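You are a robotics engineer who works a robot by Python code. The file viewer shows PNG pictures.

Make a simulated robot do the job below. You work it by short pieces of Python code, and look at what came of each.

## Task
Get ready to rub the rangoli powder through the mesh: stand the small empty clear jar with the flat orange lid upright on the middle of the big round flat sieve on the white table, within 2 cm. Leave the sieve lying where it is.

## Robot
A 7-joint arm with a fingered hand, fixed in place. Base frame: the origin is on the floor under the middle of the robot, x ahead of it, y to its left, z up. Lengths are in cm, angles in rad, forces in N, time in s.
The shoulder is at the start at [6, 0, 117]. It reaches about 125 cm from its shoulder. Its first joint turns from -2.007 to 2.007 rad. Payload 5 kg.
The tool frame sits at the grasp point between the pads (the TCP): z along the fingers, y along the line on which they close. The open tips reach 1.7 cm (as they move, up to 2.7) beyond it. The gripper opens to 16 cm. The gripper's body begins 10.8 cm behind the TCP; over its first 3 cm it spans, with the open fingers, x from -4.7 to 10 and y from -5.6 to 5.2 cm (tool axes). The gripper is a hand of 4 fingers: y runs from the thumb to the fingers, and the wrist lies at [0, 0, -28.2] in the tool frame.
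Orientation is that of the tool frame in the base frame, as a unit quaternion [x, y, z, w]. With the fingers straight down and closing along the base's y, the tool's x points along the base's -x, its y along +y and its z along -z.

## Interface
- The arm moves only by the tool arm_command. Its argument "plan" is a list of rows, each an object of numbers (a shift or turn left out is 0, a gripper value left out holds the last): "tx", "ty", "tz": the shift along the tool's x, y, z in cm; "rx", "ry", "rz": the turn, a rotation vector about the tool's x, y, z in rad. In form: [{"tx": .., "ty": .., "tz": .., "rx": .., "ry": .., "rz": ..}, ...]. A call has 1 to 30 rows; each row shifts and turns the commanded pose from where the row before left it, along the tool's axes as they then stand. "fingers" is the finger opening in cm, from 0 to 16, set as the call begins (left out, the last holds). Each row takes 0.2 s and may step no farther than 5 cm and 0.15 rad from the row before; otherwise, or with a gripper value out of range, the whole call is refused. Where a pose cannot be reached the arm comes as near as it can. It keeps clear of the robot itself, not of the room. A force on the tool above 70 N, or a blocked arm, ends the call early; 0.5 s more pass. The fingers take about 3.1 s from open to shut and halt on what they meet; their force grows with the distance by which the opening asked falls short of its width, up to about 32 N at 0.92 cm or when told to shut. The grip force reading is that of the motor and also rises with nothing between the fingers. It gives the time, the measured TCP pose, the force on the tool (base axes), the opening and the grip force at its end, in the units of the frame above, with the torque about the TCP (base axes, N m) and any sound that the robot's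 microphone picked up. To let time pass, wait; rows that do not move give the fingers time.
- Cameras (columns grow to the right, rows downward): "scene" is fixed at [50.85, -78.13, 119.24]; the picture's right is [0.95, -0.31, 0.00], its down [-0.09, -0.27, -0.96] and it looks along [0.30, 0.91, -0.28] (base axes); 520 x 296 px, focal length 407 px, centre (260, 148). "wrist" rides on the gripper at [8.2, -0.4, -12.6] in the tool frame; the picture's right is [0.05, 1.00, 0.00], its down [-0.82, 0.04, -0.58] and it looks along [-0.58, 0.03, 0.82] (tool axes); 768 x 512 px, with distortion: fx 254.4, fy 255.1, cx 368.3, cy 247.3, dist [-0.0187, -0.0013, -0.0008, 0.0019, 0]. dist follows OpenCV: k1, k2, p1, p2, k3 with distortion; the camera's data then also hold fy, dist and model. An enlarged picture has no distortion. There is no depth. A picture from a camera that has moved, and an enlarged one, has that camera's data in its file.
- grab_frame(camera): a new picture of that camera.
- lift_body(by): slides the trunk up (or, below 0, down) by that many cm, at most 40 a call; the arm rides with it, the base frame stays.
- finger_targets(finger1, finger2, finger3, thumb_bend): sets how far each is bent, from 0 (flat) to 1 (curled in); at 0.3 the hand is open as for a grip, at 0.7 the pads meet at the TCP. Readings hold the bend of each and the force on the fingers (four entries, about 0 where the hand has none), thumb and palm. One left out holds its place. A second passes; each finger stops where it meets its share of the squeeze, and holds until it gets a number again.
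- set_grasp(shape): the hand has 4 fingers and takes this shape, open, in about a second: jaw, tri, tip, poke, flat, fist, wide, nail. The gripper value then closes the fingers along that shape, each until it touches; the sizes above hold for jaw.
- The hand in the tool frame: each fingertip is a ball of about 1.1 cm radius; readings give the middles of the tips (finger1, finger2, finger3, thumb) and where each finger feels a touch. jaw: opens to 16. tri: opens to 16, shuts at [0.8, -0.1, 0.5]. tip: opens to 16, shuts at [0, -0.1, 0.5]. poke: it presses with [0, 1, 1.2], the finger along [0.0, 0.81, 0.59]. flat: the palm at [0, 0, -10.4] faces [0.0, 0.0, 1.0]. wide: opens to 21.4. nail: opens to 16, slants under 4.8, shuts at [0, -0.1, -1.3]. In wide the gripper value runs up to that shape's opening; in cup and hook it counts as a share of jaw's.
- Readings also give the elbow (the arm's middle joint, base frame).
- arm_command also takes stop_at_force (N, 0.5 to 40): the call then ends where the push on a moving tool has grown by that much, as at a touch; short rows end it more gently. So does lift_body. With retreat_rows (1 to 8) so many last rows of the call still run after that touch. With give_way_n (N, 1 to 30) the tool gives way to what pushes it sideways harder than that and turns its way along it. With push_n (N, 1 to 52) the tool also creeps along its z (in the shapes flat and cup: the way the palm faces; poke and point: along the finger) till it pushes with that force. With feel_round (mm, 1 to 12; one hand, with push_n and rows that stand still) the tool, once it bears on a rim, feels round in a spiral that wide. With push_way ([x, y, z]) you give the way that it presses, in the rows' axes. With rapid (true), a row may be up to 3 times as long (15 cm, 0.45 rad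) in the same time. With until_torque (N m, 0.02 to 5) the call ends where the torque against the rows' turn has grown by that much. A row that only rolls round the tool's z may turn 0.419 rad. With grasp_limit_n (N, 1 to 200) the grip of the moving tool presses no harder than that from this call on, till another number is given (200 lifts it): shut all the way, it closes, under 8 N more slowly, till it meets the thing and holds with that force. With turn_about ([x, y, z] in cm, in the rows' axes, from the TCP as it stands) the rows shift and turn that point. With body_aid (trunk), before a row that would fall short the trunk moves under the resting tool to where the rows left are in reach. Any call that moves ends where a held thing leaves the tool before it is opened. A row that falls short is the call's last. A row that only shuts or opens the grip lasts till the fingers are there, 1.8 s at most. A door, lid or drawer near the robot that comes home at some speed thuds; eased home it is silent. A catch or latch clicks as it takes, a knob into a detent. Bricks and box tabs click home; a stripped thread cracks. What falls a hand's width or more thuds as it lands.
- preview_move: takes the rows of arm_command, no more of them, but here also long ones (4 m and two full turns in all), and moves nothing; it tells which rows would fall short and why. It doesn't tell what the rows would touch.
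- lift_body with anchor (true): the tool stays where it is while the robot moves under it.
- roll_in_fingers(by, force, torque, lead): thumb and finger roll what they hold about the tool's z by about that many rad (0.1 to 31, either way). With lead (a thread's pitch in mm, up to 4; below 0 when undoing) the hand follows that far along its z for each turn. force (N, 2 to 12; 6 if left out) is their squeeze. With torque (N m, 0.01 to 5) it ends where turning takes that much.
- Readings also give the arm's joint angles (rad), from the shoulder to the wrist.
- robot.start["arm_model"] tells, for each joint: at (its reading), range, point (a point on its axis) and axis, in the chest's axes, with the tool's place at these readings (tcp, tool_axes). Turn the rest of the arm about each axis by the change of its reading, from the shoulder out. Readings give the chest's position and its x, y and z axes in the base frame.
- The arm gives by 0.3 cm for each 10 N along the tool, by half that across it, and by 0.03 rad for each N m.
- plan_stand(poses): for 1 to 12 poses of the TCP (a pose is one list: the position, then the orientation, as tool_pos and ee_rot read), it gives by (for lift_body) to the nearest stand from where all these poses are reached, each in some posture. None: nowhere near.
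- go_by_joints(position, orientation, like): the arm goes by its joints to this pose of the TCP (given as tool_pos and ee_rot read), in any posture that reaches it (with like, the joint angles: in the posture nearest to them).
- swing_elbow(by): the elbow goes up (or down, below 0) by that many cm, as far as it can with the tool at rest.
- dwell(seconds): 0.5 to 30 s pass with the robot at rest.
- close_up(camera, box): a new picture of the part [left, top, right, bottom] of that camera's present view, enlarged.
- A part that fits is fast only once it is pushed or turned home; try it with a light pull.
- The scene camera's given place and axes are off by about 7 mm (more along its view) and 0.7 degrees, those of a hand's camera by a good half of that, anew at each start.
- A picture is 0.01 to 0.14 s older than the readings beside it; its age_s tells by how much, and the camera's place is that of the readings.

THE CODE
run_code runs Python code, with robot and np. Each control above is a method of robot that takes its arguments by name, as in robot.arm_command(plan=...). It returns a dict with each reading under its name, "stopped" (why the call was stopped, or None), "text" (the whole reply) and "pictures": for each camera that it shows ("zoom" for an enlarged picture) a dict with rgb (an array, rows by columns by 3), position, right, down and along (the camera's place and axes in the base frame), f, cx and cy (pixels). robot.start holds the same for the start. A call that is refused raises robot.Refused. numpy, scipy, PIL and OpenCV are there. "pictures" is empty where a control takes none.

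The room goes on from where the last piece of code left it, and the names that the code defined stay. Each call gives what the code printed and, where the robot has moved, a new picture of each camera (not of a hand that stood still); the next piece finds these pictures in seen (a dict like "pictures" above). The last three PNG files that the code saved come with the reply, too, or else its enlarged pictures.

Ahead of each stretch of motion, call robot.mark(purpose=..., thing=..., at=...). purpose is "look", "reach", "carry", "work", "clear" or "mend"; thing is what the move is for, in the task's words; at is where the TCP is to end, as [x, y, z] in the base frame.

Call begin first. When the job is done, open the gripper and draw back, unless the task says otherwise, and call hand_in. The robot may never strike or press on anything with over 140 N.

Request:
begin()

```text
The code runs in /workdir/runs/start0.
time: 0.0
tool_pos: [50.12, -29.45, 106.18]
ee_rot: [0.0, 1.0, 0.0, 0.001]
contact_force: [0.2, 0.5, -0.1]
torque: [0.01, 0.01, -0.01]
finger_gap: 16.0
grip_force: 0.0
shape: jaw
bend: [0.3, 0.3, 0.3, 0.3]
finger forces: [0.0, 0.0, 0.1, 0.0, 0.0, 0.1]
fingertips: [[3.01, 9.0, 0.68], [-0.07, 8.97, 0.73], [-3.01, 8.99, 0.69], [-0.08, -9.19, 0.35]]
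joint angles: [0.97, 0.295, 0.44, 2.087, -0.175, 0.794, -1.997]
elbow: [17.91, -14.17, 163.63]
trunk travel left (down, up): [-52.5, 46.5]
chest position: [0.01, -0.07, 117.0]
chest axes: [[1.0, -0.0002, 0.0], [0.0002, 1.0, 0.0001], [0.0, -0.0001, 1.0]]
at 0 s; pictures: scene, wrist
```

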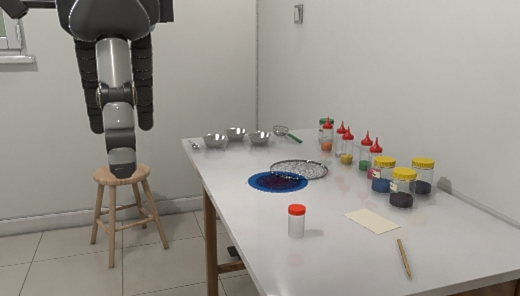

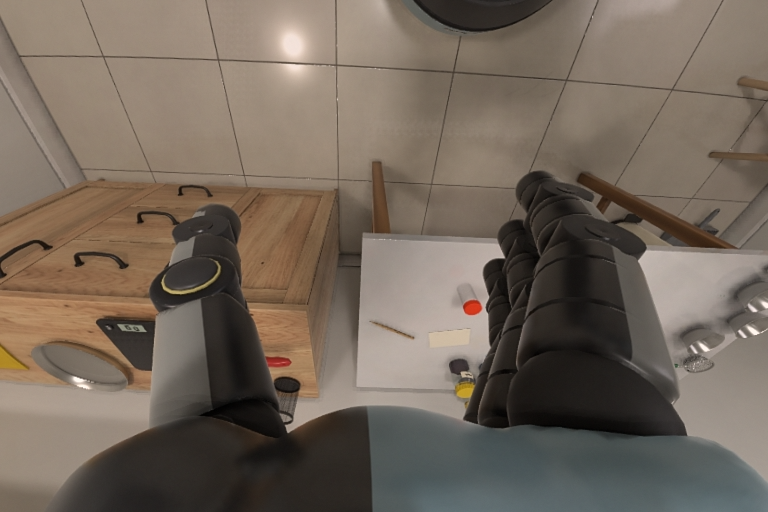

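```python
from PIL import Image
import json
print(robot.start.keys())
for k,v in robot.start['pictures'].items():
    print(k,{a:(b if a!='rgb' else b.shape) for a,b in v.items()})
print(robot.start['arm_model'])
z1=robot.close_up(camera='scene',box=[235,145,345,210])
z2=robot.close_up(camera='scene',box=[255,195,340,245])
z3=robot.close_up(camera='scene',box=[180,105,450,260])
for z in (z1,z2,z3):
    print({a:(b if a!='rgb' else b.shape) for a,b in z['pictures']['zoom'].items()})
```

```text
dict_keys(['stopped', 'text', 'time', 'tool_pos', 'ee_rot', 'contact_force', 'torque', 'finger_gap', 'grip_force', 'shape', 'bend', 'finger forces', 'fingertips', 'joint angles', 'elbow', 'trunk travel left (down, up)', 'chest position', 'chest axes', 'pictures', 'arm_model'])
scene {'position': array([ 50.85, -78.13, 119.24]), 'right': array([ 0.9497, -0.3131,  0.    ]), 'down': array([-0.0885, -0.2684, -0.9592]), 'along': array([ 0.3003,  0.911 , -0.2826]), 'f': 406.6, 'cx': 260.0, 'cy': 148.0, 'age_s': 0.071, 'rgb': (296, 520, 3)}
wrist {'position': array([ 41.9 , -29.98, 118.93]), 'right': array([-5.110e-02,  9.987e-01,  9.000e-04]), 'down': array([0.8156, 0.0412, 0.5772]), 'along': array([ 0.5764,  0.0303, -0.8167]), 'f': 254.4, 'cx': 368.3, 'cy': 247.3, 'fy': 255.1, 'dist': array([-0.0187, -0.0013, -0.0008,  0.0019,  0.    ]), 'model': 'radial', 'age_s': 0.035, 'rgb': (512, 768, 3)}
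{'at': [0.97023, 0.29409, 0.4393, 2.08741, -0.17383, 0.7943, -1.99578], 'range': [[-1.95477, 1.95477], [-0.31416, 2.70526], [-2.56563, 2.56563], [0.03491, 2.56563], [-2.86234, 2.86234], [-2.00713, 2.00713], [-3.00197, 3.00197]], 'point': [[5.99, 0.01, -9.99], [5.99, 0.01, 0.01], [8.45, -3.57, 14.34], [17.8, -13.98, 46.65], [29.79, -20.23, 39.35], [50.15, -29.46, 17.39], [50.15, -29.46, 10.39]], 'axis': [[0.0, -0.0001, -1.0], [0.8251, 0.5651, 0.0], [0.1638, -0.2391, 0.9571], [0.5168, 0.8472, 0.1232], [0.6498, -0.2944, -0.7008], [0.4125, 0.9109, -0.0002], [0.0, -0.0002, -1.0]], 'slides': [False, False, False, False, False, False, False], 'tcp': [50.15, -29.46, -10.78], 'tool_axes': [[-1.0, 0.0002, 0.0], [0.0002, 1.0, -0.0002], [0.0, -0.0002, -1.0]]}
{'position': array([ 50.85, -78.13, 119.24]), 'right': array([ 0.9497, -0.3131,  0.    ]), 'down': array([-0.0885, -0.2684, -0.9592]), 'along': array([ 0.3003,  0.911 , -0.2826]), 'f': 1851.7, 'cx': 123.4, 'cy': 13.7, 'age_s': 0.071, 'rgb': (296, 520, 3)}
{'position': array([ 50.85, -78.13, 119.24]), 'right': array([ 0.9497, -0.3131,  0.    ]), 'down': array([-0.0885, -0.2684, -0.9592]), 'along': array([ 0.3003,  0.911 , -0.2826]), 'f': 2407.2, 'cx': 38.0, 'cy': -278.2, 'age_s': 0.071, 'rgb': (296, 520, 3)}
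{'position': array([ 50.85, -78.13, 119.24]), 'right': array([ 0.9497, -0.3131,  0.    ]), 'down': array([-0.0885, -0.2684, -0.9592]), 'along': array([ 0.3003,  0.911 , -0.2826]), 'f': 776.5, 'cx': 155.0, 'cy': 82.1, 'age_s': 0.071, 'rgb': (296, 520, 3)}
at 0 s; pictures: 002_zoom.png, 003_zoom.png, 004_zoom.png
```

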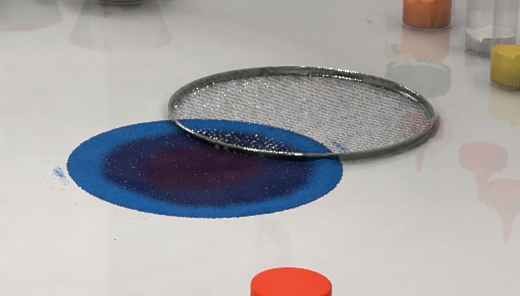

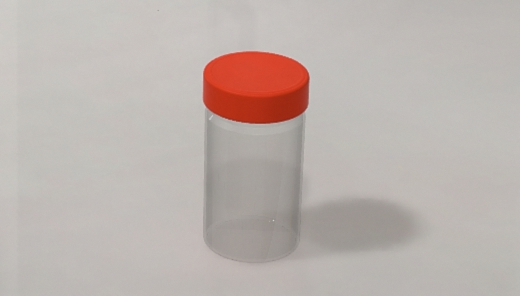

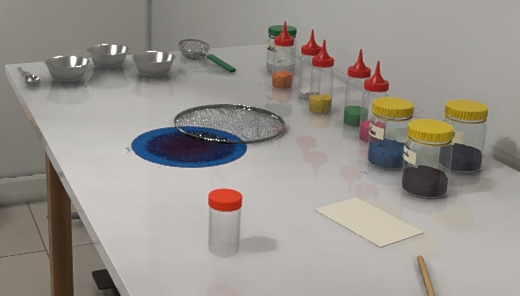

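```python
w1=robot.close_up(camera='wrist',box=[425,270,515,330])
w2=robot.close_up(camera='wrist',box=[345,220,555,400])
w3=robot.close_up(camera='wrist',box=[600,220,768,400])
for z in (w1,w2,w3):
    print({a:(b if a!='rgb' else b.shape) for a,b in z['pictures']['zoom'].items()})
```

```text
{'position': array([ 41.9 , -29.98, 118.93]), 'right': array([-5.110e-02,  9.987e-01,  9.000e-04]), 'down': array([0.8156, 0.0412, 0.5772]), 'along': array([ 0.5764,  0.0303, -0.8167]), 'f': 2152.3, 'cx': -480.1, 'cy': -191.9, 'age_s': 0.035, 'rgb': (512, 768, 3)}
{'position': array([ 41.9 , -29.98, 118.93]), 'right': array([-5.110e-02,  9.987e-01,  9.000e-04]), 'down': array([0.8156, 0.0412, 0.5772]), 'along': array([ 0.5764,  0.0303, -0.8167]), 'f': 714.2, 'cx': 151.4, 'cy': 76.7, 'age_s': 0.035, 'rgb': (512, 768, 3)}
{'position': array([ 41.9 , -29.98, 118.93]), 'right': array([-5.110e-02,  9.987e-01,  9.000e-04]), 'down': array([0.8156, 0.0412, 0.5772]), 'along': array([ 0.5764,  0.0303, -0.8167]), 'f': 676.9, 'cx': -419.9, 'cy': 74.9, 'age_s': 0.035, 'rgb': (512, 768, 3)}
at 0 s; pictures: 005_zoom.png, 006_zoom.png, 007_zoom.png
```

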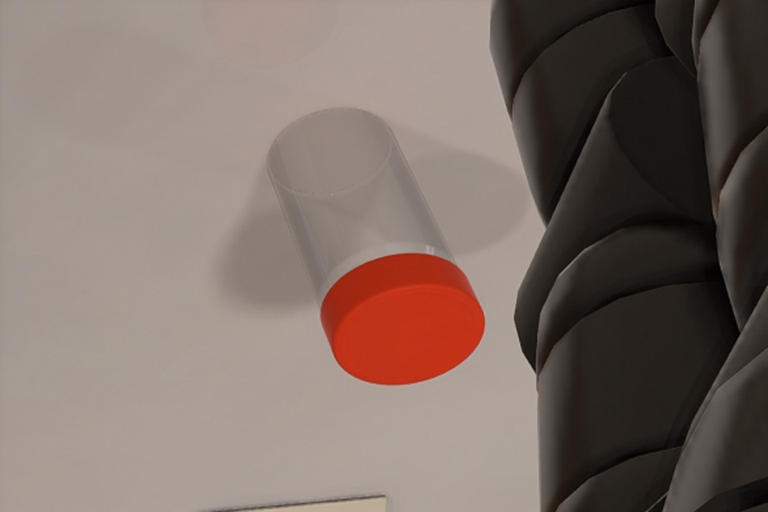

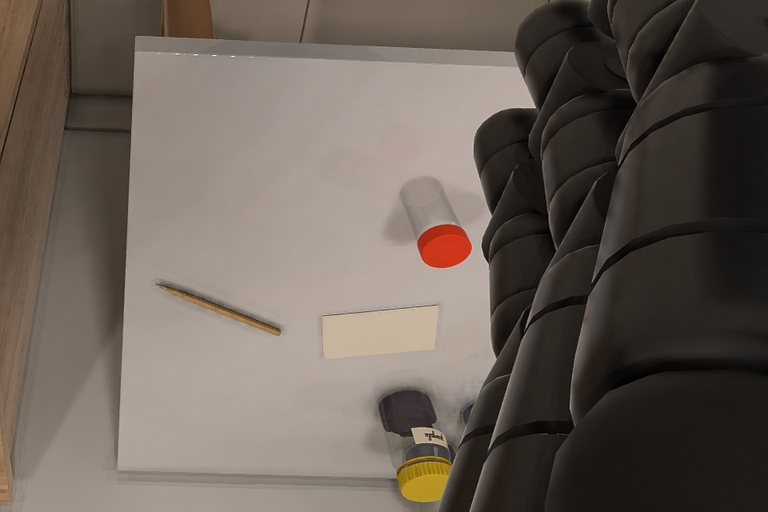

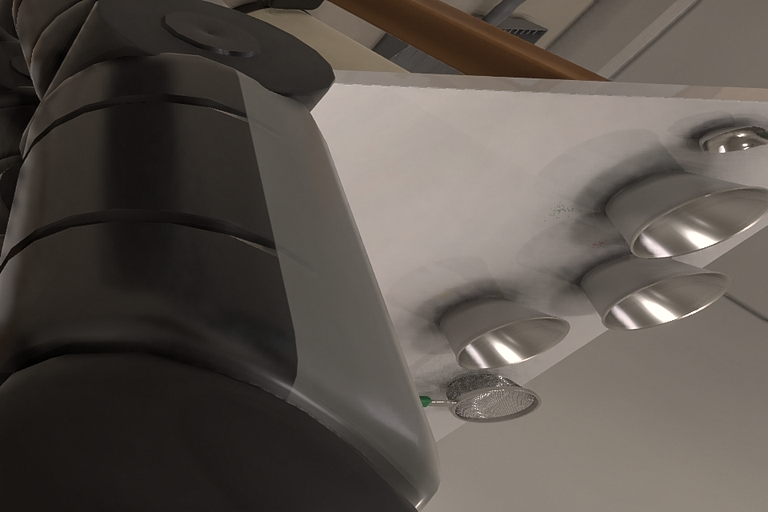

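```python
def ray(c,u,v):
    d=c['along']+c['right']*(u-c['cx'])/c['f']+c['down']*(v-c['cy'])/c.get('fy',c['f'])
    return np.array(c['position']),d/np.linalg.norm(d)
def tri(*rs):
    A=np.zeros((3,3));b=np.zeros(3)
    for p,d in rs:
        M=np.eye(3)-np.outer(d,d);A+=M;b+=M@p
    x=np.linalg.solve(A,b)
    return x.round(2),[round(float(np.linalg.norm(np.cross(x-p,d))),2) for p,d in rs]
def onz(c,u,v,z):
    p,d=ray(c,u,v);return p+d*(z-p[2])/d[2]
def proj(c,x):
    x=np.array(x)-c['position'];return np.array([c['cx']+c['f']*(x@c['right'])/(x@c['along']),c['cy']+c.get('fy',c['f'])*(x@c['down'])/(x@c['along'])])
Z1,Z2,Z3,W1,W2,W3=[z['pictures']['zoom'] for z in (z1,z2,z3,w1,w2,w3)]
print('lid top',tri(ray(Z2,256,73.5),ray(W1,408,333)))
print('base',tri(ray(Z2,252,241),ray(W1,331,151)))
print('paper',tri(ray(Z3,314,209),ray(W2,438,305)),tri(ray(Z3,381,246),ray(W2,321,316)),tri(ray(Z3,424,232),ray(W2,324,358)),tri(ray(Z3,356,198),ray(W2,435,349)))
print('pencil',tri(ray(Z3,421,258),ray(W2,280,332)))
print('bowl',tri(ray(Z3,154,57),ray(W3,513,342)),tri(ray(Z3,68,62),ray(W3,706,222)),tri(ray(Z3,108,49),ray(W3,667,301)))
for z in (73,74,75,76,77):
    print(z,[onz(Z1,*p,z).round(1) for p in [(168,107),(438,119),(300,67),(306,158)]])
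```

```text
lid top (array([82.85, -5.48, 82.61]), [0.27, 0.27])
base (array([82.98, -5.33, 75.9 ]), [0.2, 0.2])
paper (array([97.62,  0.28, 76.12]), [0.25, 0.25]) (array([100.19, -10.43,  75.94]), [0.31, 0.31]) (array([107.31,  -8.73,  75.74]), [0.29, 0.29]) (array([104.94,   2.17,  75.8 ]), [0.18, 0.18])
pencil (array([103.  , -14.  ,  75.85]), [0.27, 0.27])
bowl (array([98.15, 66.46, 79.4 ]), [0.33, 0.33]) (array([80.84, 68.56, 79.26]), [0.36, 0.36]) (array([90.66, 74.46, 79.77]), [0.33, 0.33])
73 [array([95.4, 46.2, 73. ]), array([113.5,  37.4,  73. ]), array([108.7,  52.1,  73. ]), array([100.9,  33. ,  73. ])]
74 [array([94.4, 43.5, 74. ]), array([112.1,  34.9,  74. ]), array([107.5,  49.2,  74. ]), array([99.9, 30.6, 74. ])]
75 [array([93.5, 40.8, 75. ]), array([110.8,  32.4,  75. ]), array([106.2,  46.4,  75. ]), array([98.8, 28.2, 75. ])]
76 [array([92.5, 38.2, 76. ]), array([109.4,  29.9,  76. ]), array([105. ,  43.6,  76. ]), array([97.7, 25.8, 76. ])]
77 [array([91.5, 35.5, 77. ]), array([108.1,  27.4,  77. ]), array([103.7,  40.8,  77. ]), array([96.6, 23.4, 77. ])]
at 0 s; pictures: none, as the robot has not moved
```

```python
from scipy.spatial.transform import Rotation as R, Slerp
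R0=R.from_quat([0,1,0,0])
def ori(tilt,yaw):
    return R.from_euler('z',yaw,degrees=True)*R.from_euler('y',-tilt,degrees=True)*R0
print(ori(25,0).as_matrix().round(2))
def rows_from(p,r,poses):
    rows=[];p=np.array(p,float)
    for q,s in poses:
        t=r.inv().apply(np.array(q)-p);w=(r.inv()*s).as_rotvec()
        rows.append(dict(tx=float(t[0]),ty=float(t[1]),tz=float(t[2]),rx=float(w[0]),ry=float(w[1]),rz=float(w[2])))
        p=np.array(q,float);r=s
    return rows
st=robot.start
p0=np.array(st['tool_pos']);r0=R.from_quat(st['ee_rot'])
for tilt in (15,20,25,30):
    poses=[([78.7,-5.4,89.5],ori(tilt,0)),([82.9,-5.4,81],ori(tilt,0)),([84,-3,90],ori(tilt,0)),([101,34,88],ori(tilt,20)),([103,36,81],ori(tilt,20))]
    print(tilt,robot.preview_move(plan=rows_from(p0,r0,poses))['text'])
```

```text
[[-0.91  0.    0.42]
 [ 0.    1.    0.  ]
 [-0.42  0.   -0.91]]
15 would fall short: row 5 (row 5: the arm is stretched; short by 0.4 cm and 0.0 rad; the last pose is in reach with the trunk moved by -5.0 cm; with body_aid the robot looks for a place from which the rows are in reach)
fingertips at the last pose, as now bent (base frame): [[97.4, 43.5, 79.5], [100.1, 44.5, 80.2], [102.8, 45.5, 81.0], [106.2, 27.4, 80.5]]
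20 every row is in reach
fingertips at the last pose, as now bent (base frame): [[97.5, 43.6, 79.2], [100.1, 44.5, 80.3], [102.8, 45.5, 81.3], [106.3, 27.4, 80.5]]
25 every row is in reach
fingertips at the last pose, as now bent (base frame): [[97.6, 43.6, 79.0], [100.2, 44.5, 80.3], [102.7, 45.5, 81.5], [106.3, 27.4, 80.5]]
30 every row is in reach
fingertips at the last pose, as now bent (base frame): [[97.8, 43.7, 78.8], [100.2, 44.6, 80.3], [102.7, 45.4, 81.8], [106.3, 27.4, 80.6]]
at 0 s; pictures: scene, wrist
```

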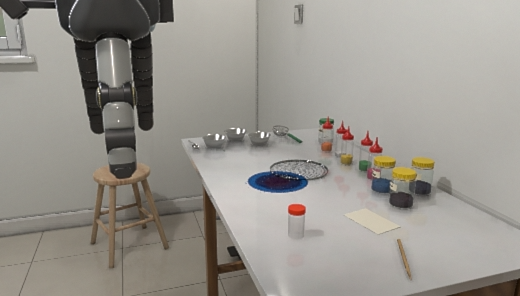

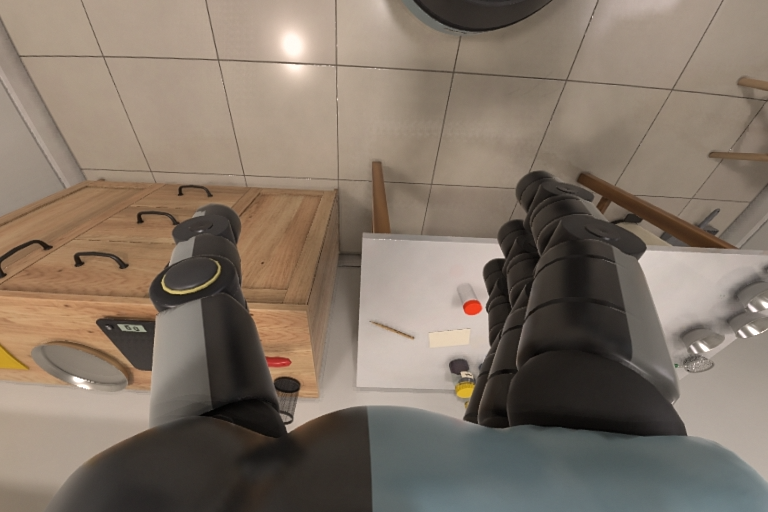

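```python
def show(s):
    print('\n'.join(l for l in s['text'].split('\n') if not l.startswith('chest')))
def pose(s): return np.array(s['tool_pos'],float),R.from_quat(s['ee_rot'])
def bez(P,t):
    P=[np.array(p,float) for p in P]
    while len(P)>1: P=[a*(1-t)+b*t for a,b in zip(P[:-1],P[1:])]
    return P[0]
def path(P,ra,rb,n):
    ts=np.linspace(0,1,400);pts=np.array([bez(P,t) for t in ts])
    L=np.r_[0,np.cumsum(np.linalg.norm(np.diff(pts,axis=0),axis=1))];L/=L[-1]
    sl=Slerp([0,1],R.concatenate([ra,rb]));out=[]
    for i in range(1,n+1):
        u=i/n;s=u*u*(3-2*u)
        out.append((bez(P,np.interp(s,L,ts)),sl(min(s,1))))
    return out
TILT=22
rg=ori(TILT,0);az=rg.apply([0,0,1])
jar=np.array([82.9,-5.4,80.5])
pre=jar-az*10
robot.mark(purpose='reach',thing='small empty clear jar with the orange lid',at=[float(v) for v in pre])
s=robot.set_grasp(shape='tip');show(s)
p,r=pose(s)
ps=path([p,pre-az*9,pre],r,rg,17)
rows=rows_from(p,r,ps)
print(max(np.linalg.norm([x['tx'],x['ty'],x['tz']]) for x in rows))
s=robot.arm_command(plan=rows,fingers=8.5);show(s)
print(pre,rg.as_quat())
```

```text
time: 0.9
tool_pos: [50.13, -29.44, 106.18]
ee_rot: [0.0, 1.0, 0.0, 0.001]
contact_force: [0.9, -0.6, -0.3]
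torque: [-0.01, -0.01, -0.01]
finger_gap: 16.0
grip_force: 0.0
shape: tip
bend: [0.06, 0.3, 0.06, 0.25]
finger forces: [0.0, 0.1, 0.0, 0.1, 0.0, 0.1]
fingertips: [[3.02, 11.86, -0.87], [-0.07, 8.97, 0.73], [-2.94, 11.79, -0.89], [-0.01, -9.25, 0.42]]
joint angles: [0.97, 0.295, 0.44, 2.087, -0.173, 0.794, -1.997]
elbow: [17.91, -14.17, 163.63]
trunk travel left (down, up): [-52.5, 46.5]
3.717925041759934
time: 4.8
tool_pos: [79.17, -5.44, 89.81]
ee_rot: [0.001, 0.982, 0.0, 0.187]
contact_force: [0.0, -0.5, 0.3]
torque: [0.03, 0.0, 0.01]
finger_gap: 8.51
grip_force: 0.1
shape: tip
bend: [0.02, 0.49, 0.02, 0.48]
finger forces: [0.0, 0.0, 0.0, 0.0, 0.0, 0.0]
fingertips: [[3.01, 12.57, -1.5], [-0.13, 5.2, 0.5], [-2.99, 12.44, -1.52], [-0.04, -5.47, 0.34]]
joint angles: [0.229, 0.695, 0.183, 1.899, -0.415, 0.195, -1.285]
elbow: [40.48, -7.08, 152.87]
joints allow a turn about the tool's z of: [5.76, -2.443]
trunk travel left (down, up): [-52.5, 46.5]
[79.15393407 -5.4        89.77183855] [0.         0.98162718 0.         0.190809  ]
at 5 s; pictures: scene, wrist
```

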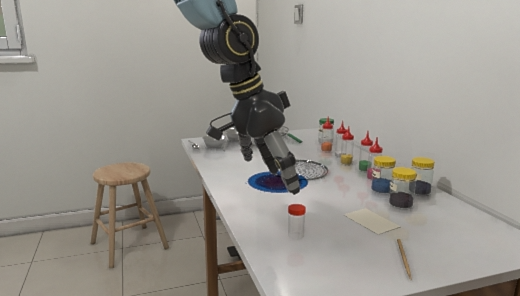

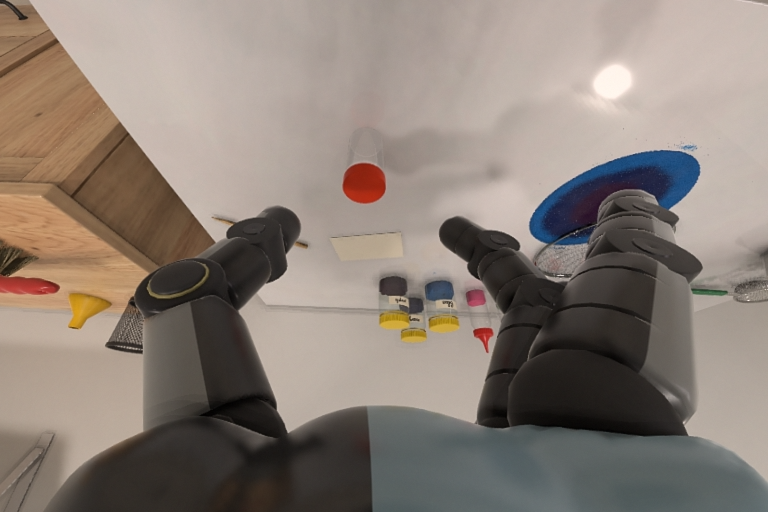

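```python
a1=robot.close_up(camera='wrist',box=[305,120,425,210]);A1=a1['pictures']['zoom']
a2=robot.close_up(camera='wrist',box=[510,130,720,290]);A2=a2['pictures']['zoom']
a3=robot.close_up(camera='scene',box=[225,120,375,245]);A3=a3['pictures']['zoom']
for z in (A1,A2,A3): print({a:(b if a!='rgb' else b.shape) for a,b in z.items()})
import cv2
def redmask(c):
    im=c['rgb'].astype(int);m=((im[...,0]-im[...,1]>70)&(im[...,0]-im[...,2]>70)).astype(np.uint8)
    n,l,stt,ce=cv2.connectedComponentsWithStats(m);i=1+np.argmax(stt[1:,4]);return (l==i),stt[i],ce[i]
for c in (A1,W1,Z2): print(redmask(c)[1:])
```

```text
{'position': array([66.97, -5.8 , 98.5 ]), 'right': array([-0.0454,  0.9988, -0.0184]), 'down': array([0.5459, 0.0403, 0.8368]), 'along': array([ 0.8366,  0.0279, -0.5471]), 'f': 1439.4, 'cx': 403.7, 'cy': 722.4, 'age_s': 0.021, 'rgb': (512, 768, 3)}
{'position': array([66.97, -5.8 , 98.5 ]), 'right': array([-0.0454,  0.9988, -0.0184]), 'down': array([0.5459, 0.0403, 0.8368]), 'along': array([ 0.8366,  0.0279, -0.5471]), 'f': 781.9, 'cx': -397.9, 'cy': 374.4, 'age_s': 0.021, 'rgb': (512, 768, 3)}
{'position': array([ 50.85, -78.13, 119.24]), 'right': array([ 0.9497, -0.3131,  0.    ]), 'down': array([-0.0885, -0.2684, -0.9592]), 'along': array([ 0.3003,  0.911 , -0.2826]), 'f': 962.9, 'cx': 165.3, 'cy': 66.3, 'age_s': 0.057, 'rgb': (296, 520, 3)}
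(array([  258,   246,   244,   229, 45288], dtype=int32), array([380.43876965, 360.62764971]))
(array([  321,   253,   164,   132, 16820], dtype=int32), array([402.1460761 , 318.97776457]))
(array([ 203,   51,  106,   72, 6528], dtype=int32), array([255.21170343,  86.76317402]))
at 5 s; pictures: 016_zoom.png, 017_zoom.png, 018_zoom.png
```

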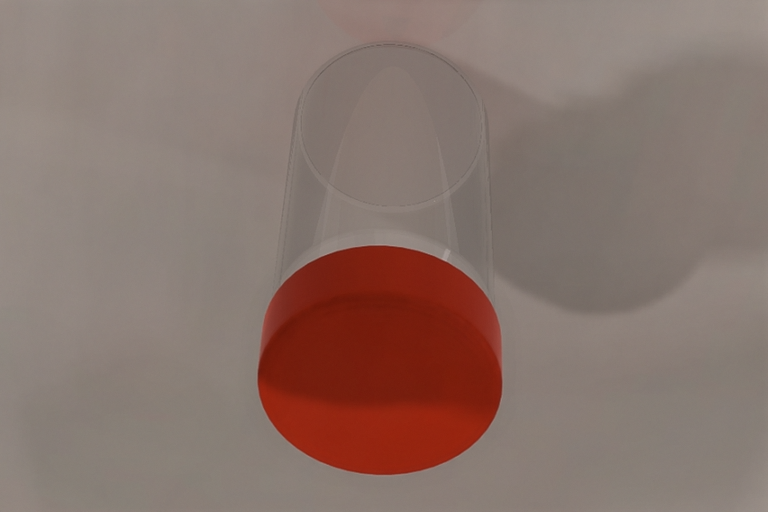

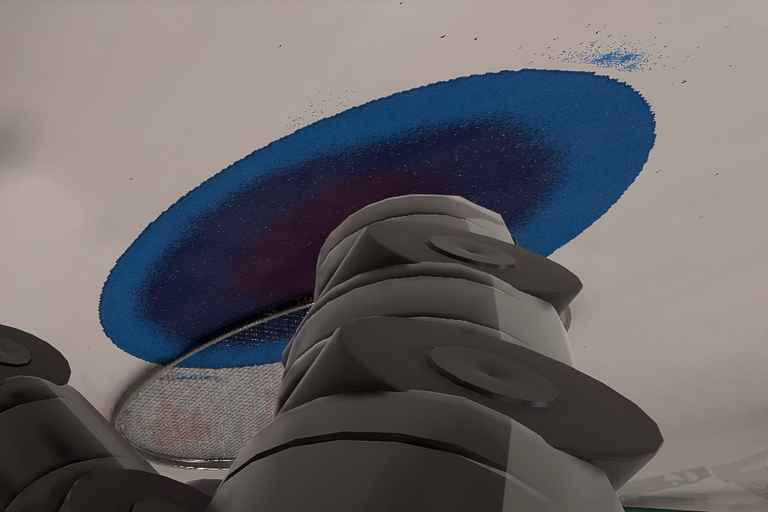

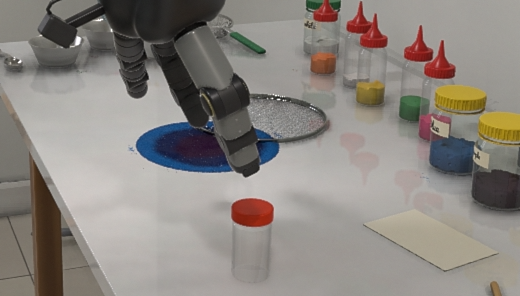

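```python
print('top  ww',tri(ray(A1,380,385),ray(W1,408,333)),' ws',tri(ray(A1,380,385),ray(Z2,256,73.5)),' all',tri(ray(A1,380,385),ray(Z2,256,73.5),ray(W1,408,333)))
print('base ww',tri(ray(A1,392,126),ray(W1,331,151)),' ws',tri(ray(A1,392,126),ray(Z2,252,241)),' all',tri(ray(A1,392,126),ray(Z2,252,241),ray(W1,331,151)))
for z in (82.2,82.6,83): print(z,onz(A1,380,385,z).round(2),np.linalg.norm(onz(A1,258,380,z)-onz(A1,502,385,z)))
for z in (75.2,75.6,76): print(z,onz(A1,392,126,z).round(2))
print('spill',tri(ray(A2,618,60),ray(Z1,59,174)))
# where the fingertips should show in the wrist picture
p,r=pose(s)
Wc=seen['wrist']
for t in s['fingertips']: print(t,proj(Wc,p+r.apply(t)).round(1),proj(A3,p+r.apply(t)).round(1))
f1=robot.close_up(camera='wrist',box=[235,175,505,300])
F1=f1['pictures']['zoom']
im=F1['rgb'].copy()
for t in (s['fingertips'][1],s['fingertips'][3]):
    X=p+r.apply(t);u=proj(F1,X);rad=F1['f']*1.1/((X-F1['position'])@F1['along'])
    cv2.circle(im,(int(u[0]),int(u[1])),int(rad),(0,255,0),1)
Image.fromarray(im).save('tips.png')
```

```text
top  ww (array([82.15, -5.77, 82.75]), [0.1, 0.1])  ws (array([82.61, -5.75, 82.68]), [0.39, 0.39])  all (array([82.58, -5.7 , 82.64]), [0.34, 0.45, 0.13])
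base ww (array([82.11, -5.75, 76.45]), [0.06, 0.06])  ws (array([82.65, -5.73, 76.12]), [0.32, 0.32])  all (array([82.63, -5.65, 76.09]), [0.29, 0.37, 0.14])
82.2 [82.53 -5.76 82.2 ] 3.7127732285196027
82.6 [82.15 -5.76 82.6 ] 3.6216622290467306
83 [81.77 -5.76 83.  ] 3.530551229573857
75.2 [82.89 -5.72 75.2 ]
75.6 [82.62 -5.72 75.6 ]
76 [82.35 -5.72 76.  ]
spill (array([80.48, 25.29, 77.05]), [0.27, 0.27])
[3.01, 12.57, -1.5] [628.7 213.1] [134.8  95.7]
[-0.13, 5.2, 0.5] [452.3 238.1] [196.  123.1]
[-2.99, 12.44, -1.52] [565.1 299.5] [189.6  69. ]
[-0.04, -5.47, 0.34] [275.7 230.6] [239.1 164.3]
at 5 s; pictures: tips.png
```

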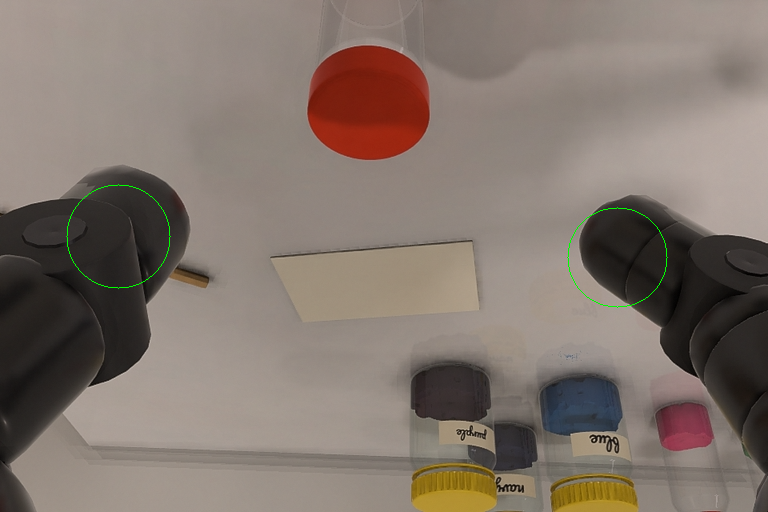

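```python
tipoff=np.array([-0.08,-0.13,0.45])
g=np.array([82.45,-5.95,80.5])-rg.apply(tipoff)
robot.mark(purpose='reach',thing='small empty clear jar with the orange lid',at=[float(v) for v in g])
p,r=pose(s)
ps=path([p,g-az*4,g],r,rg,8)
s=robot.arm_command(plan=rows_from(p,r,ps),fingers=6.5);show(s);print(g)
b1=robot.close_up(camera='wrist',box=[270,150,470,300]);B1=b1['pictures']['zoom']
b2=robot.close_up(camera='scene',box=[245,180,345,245]);B2=b2['pictures']['zoom']
for z in (B1,B2): print({a:(b if a!='rgb' else b.shape) for a,b in z.items()})
```

```text
time: 6.9
tool_pos: [82.11, -5.78, 80.79]
ee_rot: [0.001, 0.981, -0.001, 0.192]
contact_force: [0.8, -0.8, 0.5]
torque: [0.01, -0.02, -0.01]
finger_gap: 6.48
grip_force: 0.0
shape: tip
bend: [0.02, 0.54, 0.02, 0.54]
finger forces: [0.0, 0.0, 0.1, 0.1, 0.0, 0.0]
fingertips: [[3.01, 12.57, -1.5], [-0.02, 4.22, 0.61], [-2.99, 12.44, -1.52], [0.02, -4.52, 0.49]]
joint angles: [0.168, 0.873, 0.106, 1.796, -0.44, 0.101, -1.253]
elbow: [46.25, -6.42, 145.69]
joints allow a turn about the tool's z of: [5.76, -2.443]
trunk travel left (down, up): [-52.5, 46.5]
[82.20725232 -5.82       80.88726421]
{'position': array([69.95, -5.96, 89.37]), 'right': array([-0.0447,  0.9987, -0.0223]), 'down': array([0.5395, 0.0429, 0.8409]), 'along': array([ 0.8408,  0.0256, -0.5407]), 'f': 865.5, 'cx': 379.0, 'cy': 331.8, 'age_s': 0.014, 'rgb': (512, 768, 3)}
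{'position': array([ 50.85, -78.13, 119.24]), 'right': array([ 0.9497, -0.3131,  0.    ]), 'down': array([-0.0885, -0.2684, -0.9592]), 'along': array([ 0.3003,  0.911 , -0.2826]), 'f': 1851.7, 'cx': 100.6, 'cy': -145.7, 'age_s': 0.084, 'rgb': (296, 520, 3)}
at 7 s; pictures: scene, wrist, 021_zoom.png, 022_zoom.png
```

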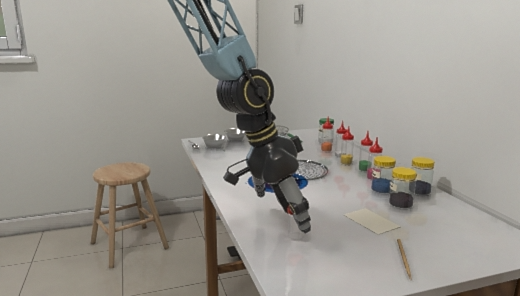

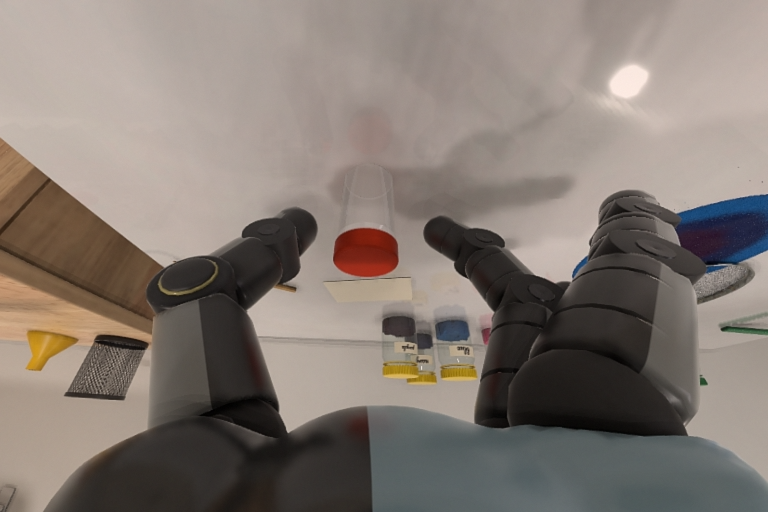

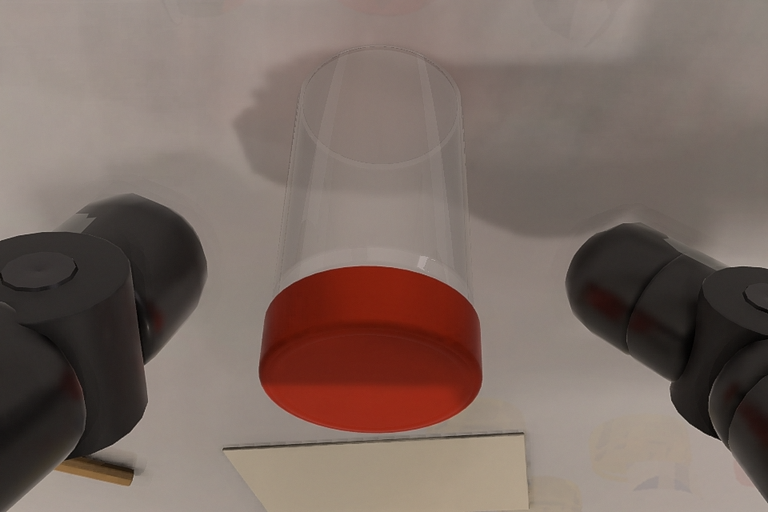

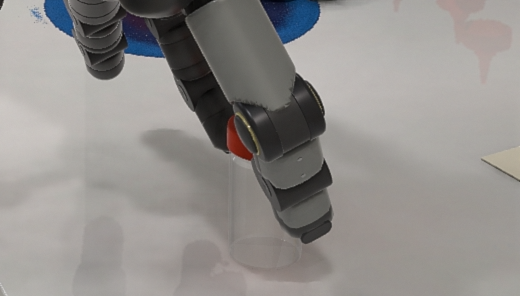

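```python
print('top',tri(ray(B1,371,380),ray(A1,380,385)),tri(ray(B1,371,380),ray(A1,380,385),ray(W1,408,333)))
print('base',tri(ray(B1,380,107),ray(A1,392,126)),tri(ray(B1,380,107),ray(A1,392,126),ray(W1,331,151)))
p,r=pose(s)
for t in (s['fingertips'][1],s['fingertips'][3]): print((p+r.apply(t)).round(2),proj(B1,p+r.apply(t)))
for z in (82.4,82.7,83): print(z,onz(B1,371,380,z).round(2),np.linalg.norm(onz(B1,259,374,z)-onz(B1,482,379,z)))
```

```text
top (array([82.44, -5.72, 82.29]), [0.03, 0.03]) (array([82.35, -5.7 , 82.48]), [0.11, 0.08, 0.17])
base (array([82.5 , -5.7 , 75.78]), [0.02, 0.02]) (array([82.14, -5.71, 76.32]), [0.11, 0.02, 0.12])
[82.37 -1.56 80.23] [604.70444545 287.07566267]
[ 82.27 -10.3   80.34] [111.00254389 266.64594088]
82.4 [82.25 -5.7  82.4 ] 3.614036242362394
82.7 [81.72 -5.71 82.7 ] 3.458482315144501
83 [81.19 -5.72 83.  ] 3.3029283879266105
at 7 s; pictures: none, as the robot has not moved
```

```python
s=robot.arm_command(plan=[{}],fingers=0,grasp_limit_n=8);show(s)
c1=robot.close_up(camera='wrist',box=[270,150,470,300]);C1=c1['pictures']['zoom']
```

```text
time: 9.2
tool_pos: [82.13, -5.78, 80.75]
ee_rot: [0.001, 0.981, -0.001, 0.192]
contact_force: [0.1, -0.4, 0.5]
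mean force: [-0.02, 0.06, 0.18]
torque: [-0.01, -0.01, 0.01]
finger_gap: 2.97
grip_force: 8.3
shape: tip
bend: [0.14, 0.64, 0.14, 0.62]
finger forces: [0.1, 7.5, 0.1, 0.1, 7.4, 0.1]
fingertips: [[3.05, 11.06, -0.3], [0.0, 2.31, 0.6], [-3.06, 10.94, -0.32], [-0.06, -2.79, 0.38]]
touch: [-, [0.03, 1.46, 0.58], -, [-0.04, -1.84, 0.47]]
joint angles: [0.166, 0.873, 0.106, 1.796, -0.44, 0.101, -1.253]
elbow: [46.7, -6.07, 145.91]
joints allow a turn about the tool's z of: [5.76, -2.443]
trunk travel left (down, up): [-52.5, 46.5]
at 9 s; pictures: scene, wrist, 025_zoom.png
```

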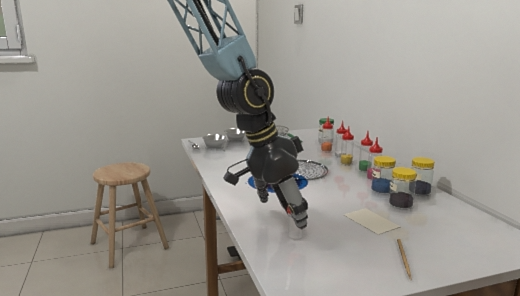

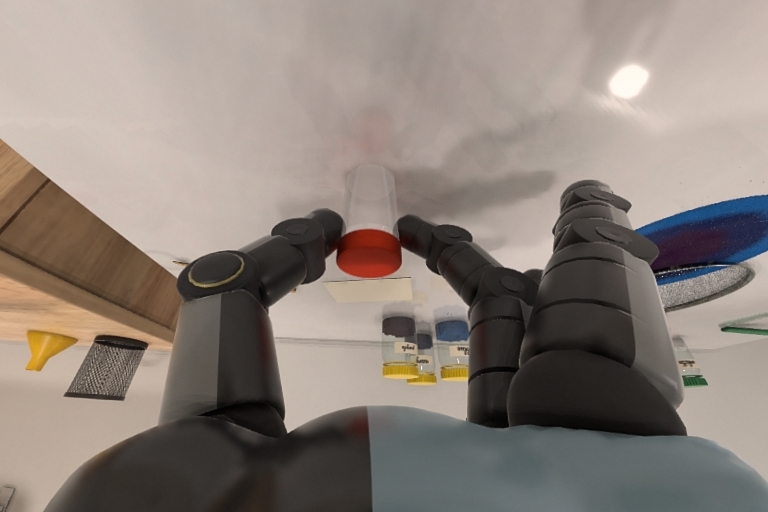

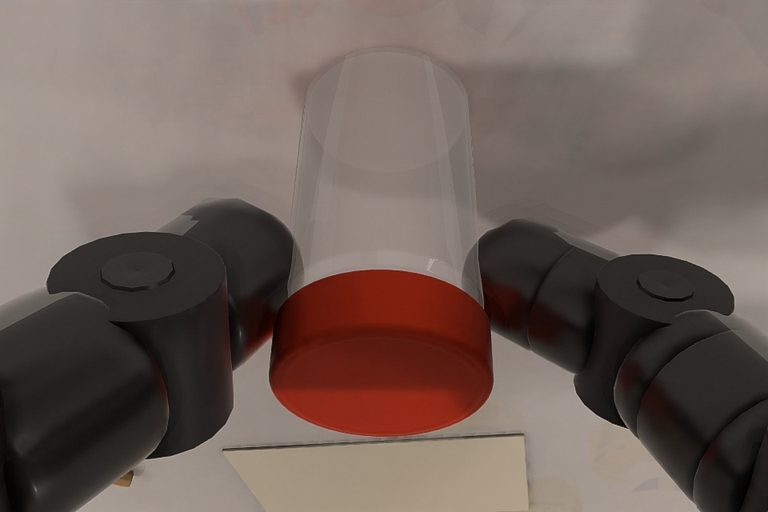

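```python
pg,rgm=pose(s)
c2=robot.close_up(camera='wrist',box=[630,190,768,330]);C2=c2['pictures']['zoom']
print({a:(b if a!='rgb' else b.shape) for a,b in C2.items()})
for z in (76,76.5,77):
    print(z,'scene',[onz(Z1,*q,z).round(1)[:2] for q in [(168,107),(438,119),(300,67),(306,155)]])
    print(z,'wrist',[onz(A2,*q,z).round(1)[:2] for q in [(116,425),(160,372),(240,327),(305,300),(160,460),(220,464),(570,318)]])
```

```text
{'position': array([69.97, -5.96, 89.34]), 'right': array([-0.0448,  0.9987, -0.0224]), 'down': array([0.5396, 0.043 , 0.8408]), 'along': array([ 0.8408,  0.0257, -0.5407]), 'f': 879.1, 'cx': -774.8, 'cy': 206.9, 'age_s': 0.041, 'rgb': (512, 768, 3)}
76 scene [array([92.5, 38.2]), array([109.4,  29.9]), array([105. ,  43.6]), array([97.9, 26.3])]
76 wrist [array([104.5,  24.8]), array([99.1, 23.8]), array([95.1, 25.1]), array([93. , 26.4]), array([108.5,  30. ]), array([108.7,  33.9]), array([93.4, 39.2])]
76.5 scene [array([92. , 36.8]), array([108.7,  28.7]), array([104.4,  42.2]), array([97.4, 25.1])]
76.5 wrist [array([103.7,  24.1]), array([98.3, 23.1]), array([94.5, 24.4]), array([92.4, 25.7]), array([107.5,  29.2]), array([107.7,  33. ]), array([92.8, 38.2])]
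77 scene [array([91.5, 35.5]), array([108.1,  27.4]), array([103.7,  40.8]), array([96.8, 23.9])]
77 wrist [array([102.8,  23.4]), array([97.6, 22.5]), array([93.9, 23.7]), array([91.8, 25. ]), array([106.6,  28.4]), array([106.8,  32.1]), array([92.2, 37.2])]
at 9 s; pictures: 027_zoom.png
```

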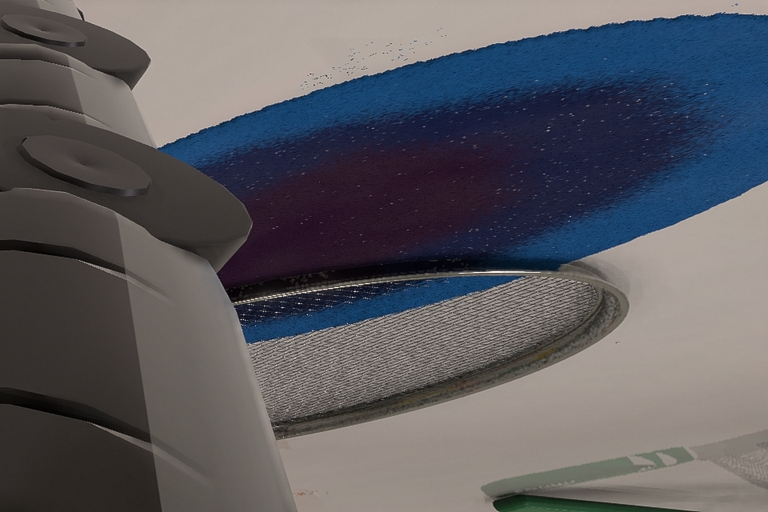

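```python
print('bottles',[onz(Z3,*q,76).round(1) for q in [(372,140),(356,126),(320,112),(389,164)]])
YAW=18
rp=R.from_euler('z',YAW,degrees=True)*rgm
pinch=np.array([0,-0.19,0.52])
hov=np.array([99.5,31.5,85.6])-rp.apply(pinch)
robot.mark(purpose='carry',thing='small empty clear jar with the orange lid, to the middle of the sieve',at=[float(v) for v in hov])
p,r=pose(s)
ps=path([p,p+[0,0,13],hov+[-3,-6,6],hov],r,rp,20)
rows=rows_from(p,r,ps)
print(max(np.linalg.norm([x['tx'],x['ty'],x['tz']]) for x in rows),[q.round(1).tolist() for q,_ in ps])
pv=robot.preview_move(plan=rows);print(pv['text'])
if 'every row is in reach' in pv['text']:
    s=robot.arm_command(plan=rows);show(s)
    d1=robot.close_up(camera='wrist',box=[220,90,520,300]);D1=d1['pictures']['zoom']
    d2=robot.close_up(camera='scene',box=[245,125,355,195]);D2=d2['pictures']['zoom']
    for z in (D1,D2): print({a:(b if a!='rgb' else b.shape) for a,b in z.items()})
```

```text
bottles [array([119.1,  20. ,  76. ]), array([120.3,  26.5,  76. ]), array([118.3,  34.7,  76. ]), array([115.9,  10.7,  76. ])]
3.4659735008375216 [[82.1, -5.8, 81.1], [82.2, -5.7, 82.0], [82.4, -5.3, 83.5], [82.8, -4.3, 85.2], [83.6, -2.6, 86.8], [84.6, -0.4, 88.1], [85.7, 2.2, 89.1], [87.0, 5.1, 89.9], [88.4, 8.2, 90.3], [89.9, 11.3, 90.6], [91.3, 14.5, 90.6], [92.7, 17.6, 90.4], [94.1, 20.5, 90.1], [95.3, 23.2, 89.6], [96.4, 25.7, 89.0], [97.4, 27.8, 88.3], [98.2, 29.5, 87.6], [98.8, 30.7, 86.8], [99.1, 31.4, 86.3], [99.3, 31.6, 86.1]]
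every row is in reach
fingertips at the last pose, as now bent (base frame): [[93.0, 41.2, 85.4], [98.7, 33.9, 85.7], [98.3, 43.0, 87.7], [100.2, 29.1, 85.9]]
time: 13.7
tool_pos: [99.19, 31.66, 86.32]
ee_rot: [-0.155, 0.969, 0.029, 0.192]
contact_force: [-0.2, -0.4, -0.3]
torque: [0.01, -0.01, -0.01]
finger_gap: 2.9
grip_force: 8.3
shape: tip
bend: [0.24, 0.64, 0.24, 0.62]
finger forces: [0.0, 7.1, 0.1, 0.0, 7.1, 0.0]
fingertips: [[2.94, 9.84, 0.44], [0.0, 2.31, 0.6], [-3.01, 9.77, 0.4], [-0.06, -2.79, 0.38]]
touch: [-, [0.01, 1.47, 0.62], -, [-0.2, -1.79, 0.48]]
joint angles: [-0.197, 1.148, 0.286, 1.028, -0.426, 0.623, -1.318]
elbow: [51.87, 10.34, 133.54]
joints allow a turn about the tool's z of: [5.061, -1.92]
trunk travel left (down, up): [-52.5, 46.5]
{'position': array([87.68, 27.43, 94.85]), 'right': array([-0.3538,  0.9351, -0.0239]), 'down': array([0.4942, 0.2085, 0.844 ]), 'along': array([ 0.7941,  0.2869, -0.5359]), 'f': 613.2, 'cx': 381.4, 'cy': 383.7, 'age_s': 0.028, 'rgb': (512, 768, 3)}
{'position': array([ 50.85, -78.13, 119.24]), 'right': array([ 0.9497, -0.3131,  0.    ]), 'down': array([-0.0885, -0.2684, -0.9592]), 'along': array([ 0.3003,  0.911 , -0.2826]), 'f': 1719.4, 'cx': 90.9, 'cy': 97.3, 'age_s': 0.064, 'rgb': (296, 520, 3)}
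at 14 s; pictures: scene, wrist, 030_zoom.png, 031_zoom.png
```

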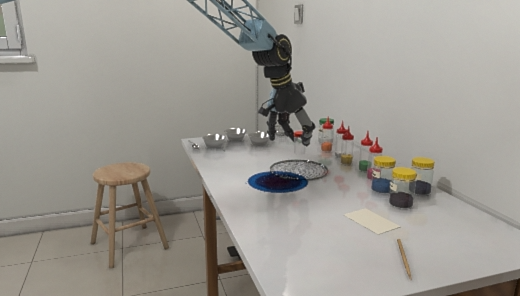

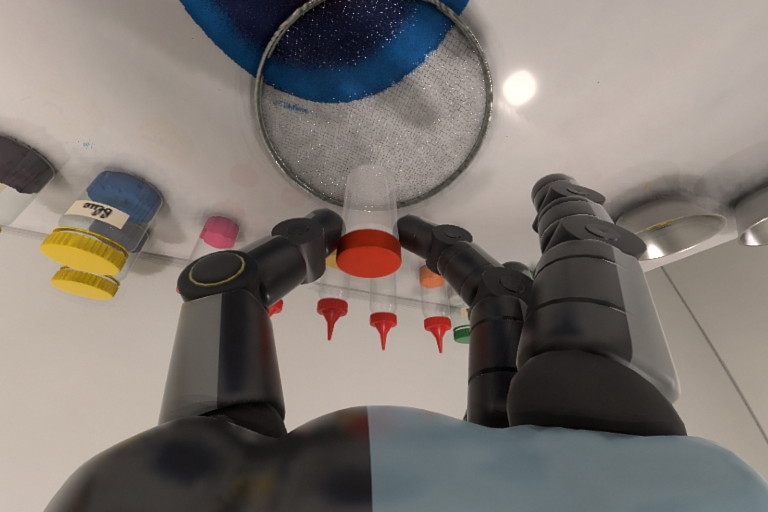

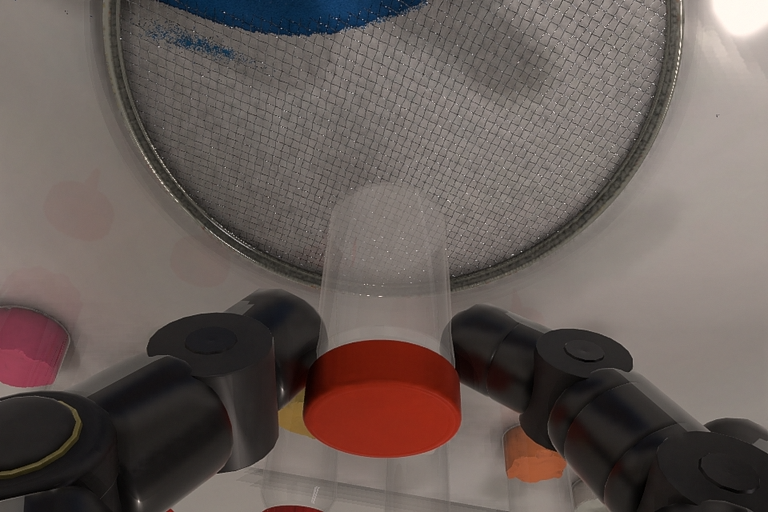

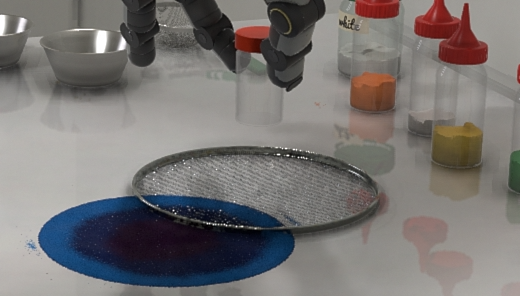

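```python
e1=robot.close_up(camera='wrist',box=[235,0,515,220]);E1=e1['pictures']['zoom']
print({a:(b if a!='rgb' else b.shape) for a,b in E1.items()})
from scipy.optimize import least_squares
def fitc(c,pts,z):
    P=np.array([onz(c,u,v,z)[:2] for u,v in pts])
    f=lambda x:np.linalg.norm(P-x[:2],axis=1)-x[2]
    o=least_squares(f,[100,31,9]);return o.x.round(2),np.abs(o.fun).max().round(2)
Image.fromarray(E1['rgb']).save('rim.png')
```

```text
{'position': array([87.68, 27.43, 94.85]), 'right': array([-0.3538,  0.9351, -0.0239]), 'down': array([0.4942, 0.2085, 0.844 ]), 'along': array([ 0.7941,  0.2869, -0.5359]), 'f': 576.8, 'cx': 370.3, 'cy': 573.7, 'age_s': 0.028, 'rgb': (512, 768, 3)}
at 14 s; pictures: rim.png
```

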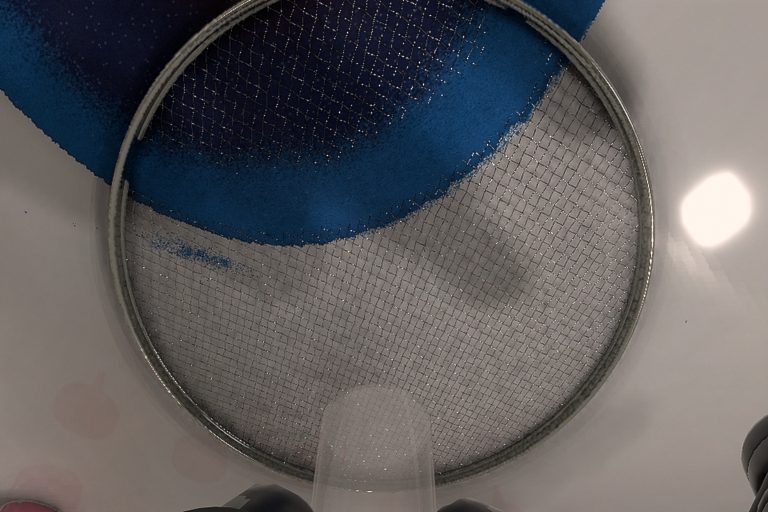

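```python
ptsE=[(109,230),(119,160),(160,75),(225,12),(540,11),(600,68),(642,150),(654,230),(642,310),(600,392),(520,460),(450,484),(300,480),(220,441),(160,381),(121,305)]
ptsA=[(113,425),(158,367),(240,322),(305,297),(160,464),(220,468),(573,318)]
ptsC=[(629,300),(600,340),(500,381),(400,410),(300,434),(300,286),(450,269),(560,268)]
ptsZ=[(167,107),(439,119),(300,66),(230,72),(380,79),(200,85)]
for z in (76,76.5,77,77.5):
    print(z,fitc(E1,ptsE,z),fitc(A2,ptsA,z),fitc(C2,ptsC,z))
def res(x):
    o=[]
    for c,pts in ((E1,ptsE),(A2,ptsA),(C2,ptsC)):
        for u,v in pts: o.append(np.linalg.norm(onz(c,u,v,x[3])[:2]-x[:2])-x[2])
    return o
o=least_squares(res,[100,31,9,77]);print(o.x,np.abs(o.fun).max())
p,r=pose(s)
print('pinch',p+r.apply(pinch))
# jar axis in the hand, from the picture at the grasp
top=onz(C1,381,385,82.45);base=onz(C1,388,109,75.95);print(top,base)
top_t=rgm.inv().apply(top-pg);base_t=rgm.inv().apply(base-pg)
print('now',p+r.apply(top_t),p+r.apply(base_t),proj(D1,p+r.apply(top_t)),proj(D1,p+r.apply(base_t)))
print(r.as_euler('ZYX',degrees=True),rp.as_euler('ZYX',degrees=True))
```

```text
76 (array([99.8 , 31.91,  9.25]), np.float64(0.15)) (array([99.86, 32.66,  9.39]), np.float64(0.14)) (array([100.58,  33.23,   9.64]), np.float64(0.15))
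76.5 (array([99.48, 31.8 ,  9.  ]), np.float64(0.15)) (array([99.13, 31.81,  9.18]), np.float64(0.14)) (array([99.44, 31.76,  9.28]), np.float64(0.15))
77 (array([99.16, 31.68,  8.76]), np.float64(0.14)) (array([98.4 , 30.95,  8.97]), np.float64(0.13)) (array([98.29, 30.3 ,  8.92]), np.float64(0.14))
77.5 (array([98.83, 31.56,  8.51]), np.float64(0.14)) (array([97.67, 30.1 ,  8.76]), np.float64(0.13)) (array([97.14, 28.83,  8.56]), np.float64(0.13))
[99.34785929 31.81577771  9.08983649 76.49738854] 0.38888499884082606
pinch [99.43783381 31.53957644 85.83981611]
[82.28096715 -5.52819133 82.45      ] [82.37090078 -5.51773175 75.95      ]
now [99.24679852 31.94706305 88.02016688] [99.35797467 31.98283613 81.52058554] [394.18350017 422.45482402] [396.77115904 226.98249272]
[-161.78340513   22.38466128 -179.79454179] [-162.09769092   22.14781944 -179.90230908]
at 14 s; pictures: none, as the robot has not moved
```

```python
p,r=pose(s)
xy=p[:2]+np.array([0.12,0.0])
robot.mark(purpose='carry',thing='small empty clear jar with the orange lid, onto the middle of the sieve',at=[float(xy[0]),float(xy[1]),80.9])
dz=[0.4]+[0.5]*7+[0.35,0.25]+[0.12]*12
zs=p[2]-np.cumsum(dz);sl=Slerp([0,1],R.concatenate([r,rp]))
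ps=[]
for i,z in enumerate(zs):
    u=min(1,(i+1)/7);ps.append((np.r_[p[:2]*(1-u)+xy*u,z],sl(u)))
print(zs[-1])
s=robot.arm_command(plan=rows_from(p,r,ps),stop_at_force=2.0);show(s);print(s['stopped'])
g1=robot.close_up(camera='wrist',box=[220,90,520,300]);G1=g1['pictures']['zoom']
g2=robot.close_up(camera='scene',box=[255,135,345,190]);G2=g2['pictures']['zoom']
```

```text
80.38
time: 18.0
tool_pos: [99.34, 31.69, 80.86]
ee_rot: [-0.155, 0.969, 0.029, 0.192]
contact_force: [0.4, -0.7, 1.1]
torque: [0.05, -0.01, 0.01]
finger_gap: 2.94
grip_force: 8.5
shape: tip
bend: [0.25, 0.64, 0.25, 0.62]
finger forces: [0.1, 7.7, 0.0, 0.0, 7.5, 0.0]
fingertips: [[3.01, 9.76, 0.38], [-0.05, 2.39, 0.63], [-2.98, 9.8, 0.28], [0.02, -2.59, 0.37]]
touch: [-, [-0.02, 1.52, 0.66], -, [-0.25, -1.7, 0.51]]
joint angles: [-0.206, 1.22, 0.271, 1.002, -0.436, 0.576, -1.309]
elbow: [52.98, 11.22, 130.29]
joints allow a turn about the tool's z of: [5.061, -1.92]
trunk travel left (down, up): [-52.4, 46.6]
stopped in row 19: the force on the tool changed by as much as was asked; the commanded pose now lies on the row's line, as far along as the tool got
stopped in row 19: the force on the tool changed by as much as was asked; the commanded pose now lies on the row's line, as far along as the tool got
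at 18 s; pictures: scene, wrist, 035_zoom.png, 036_zoom.png
```

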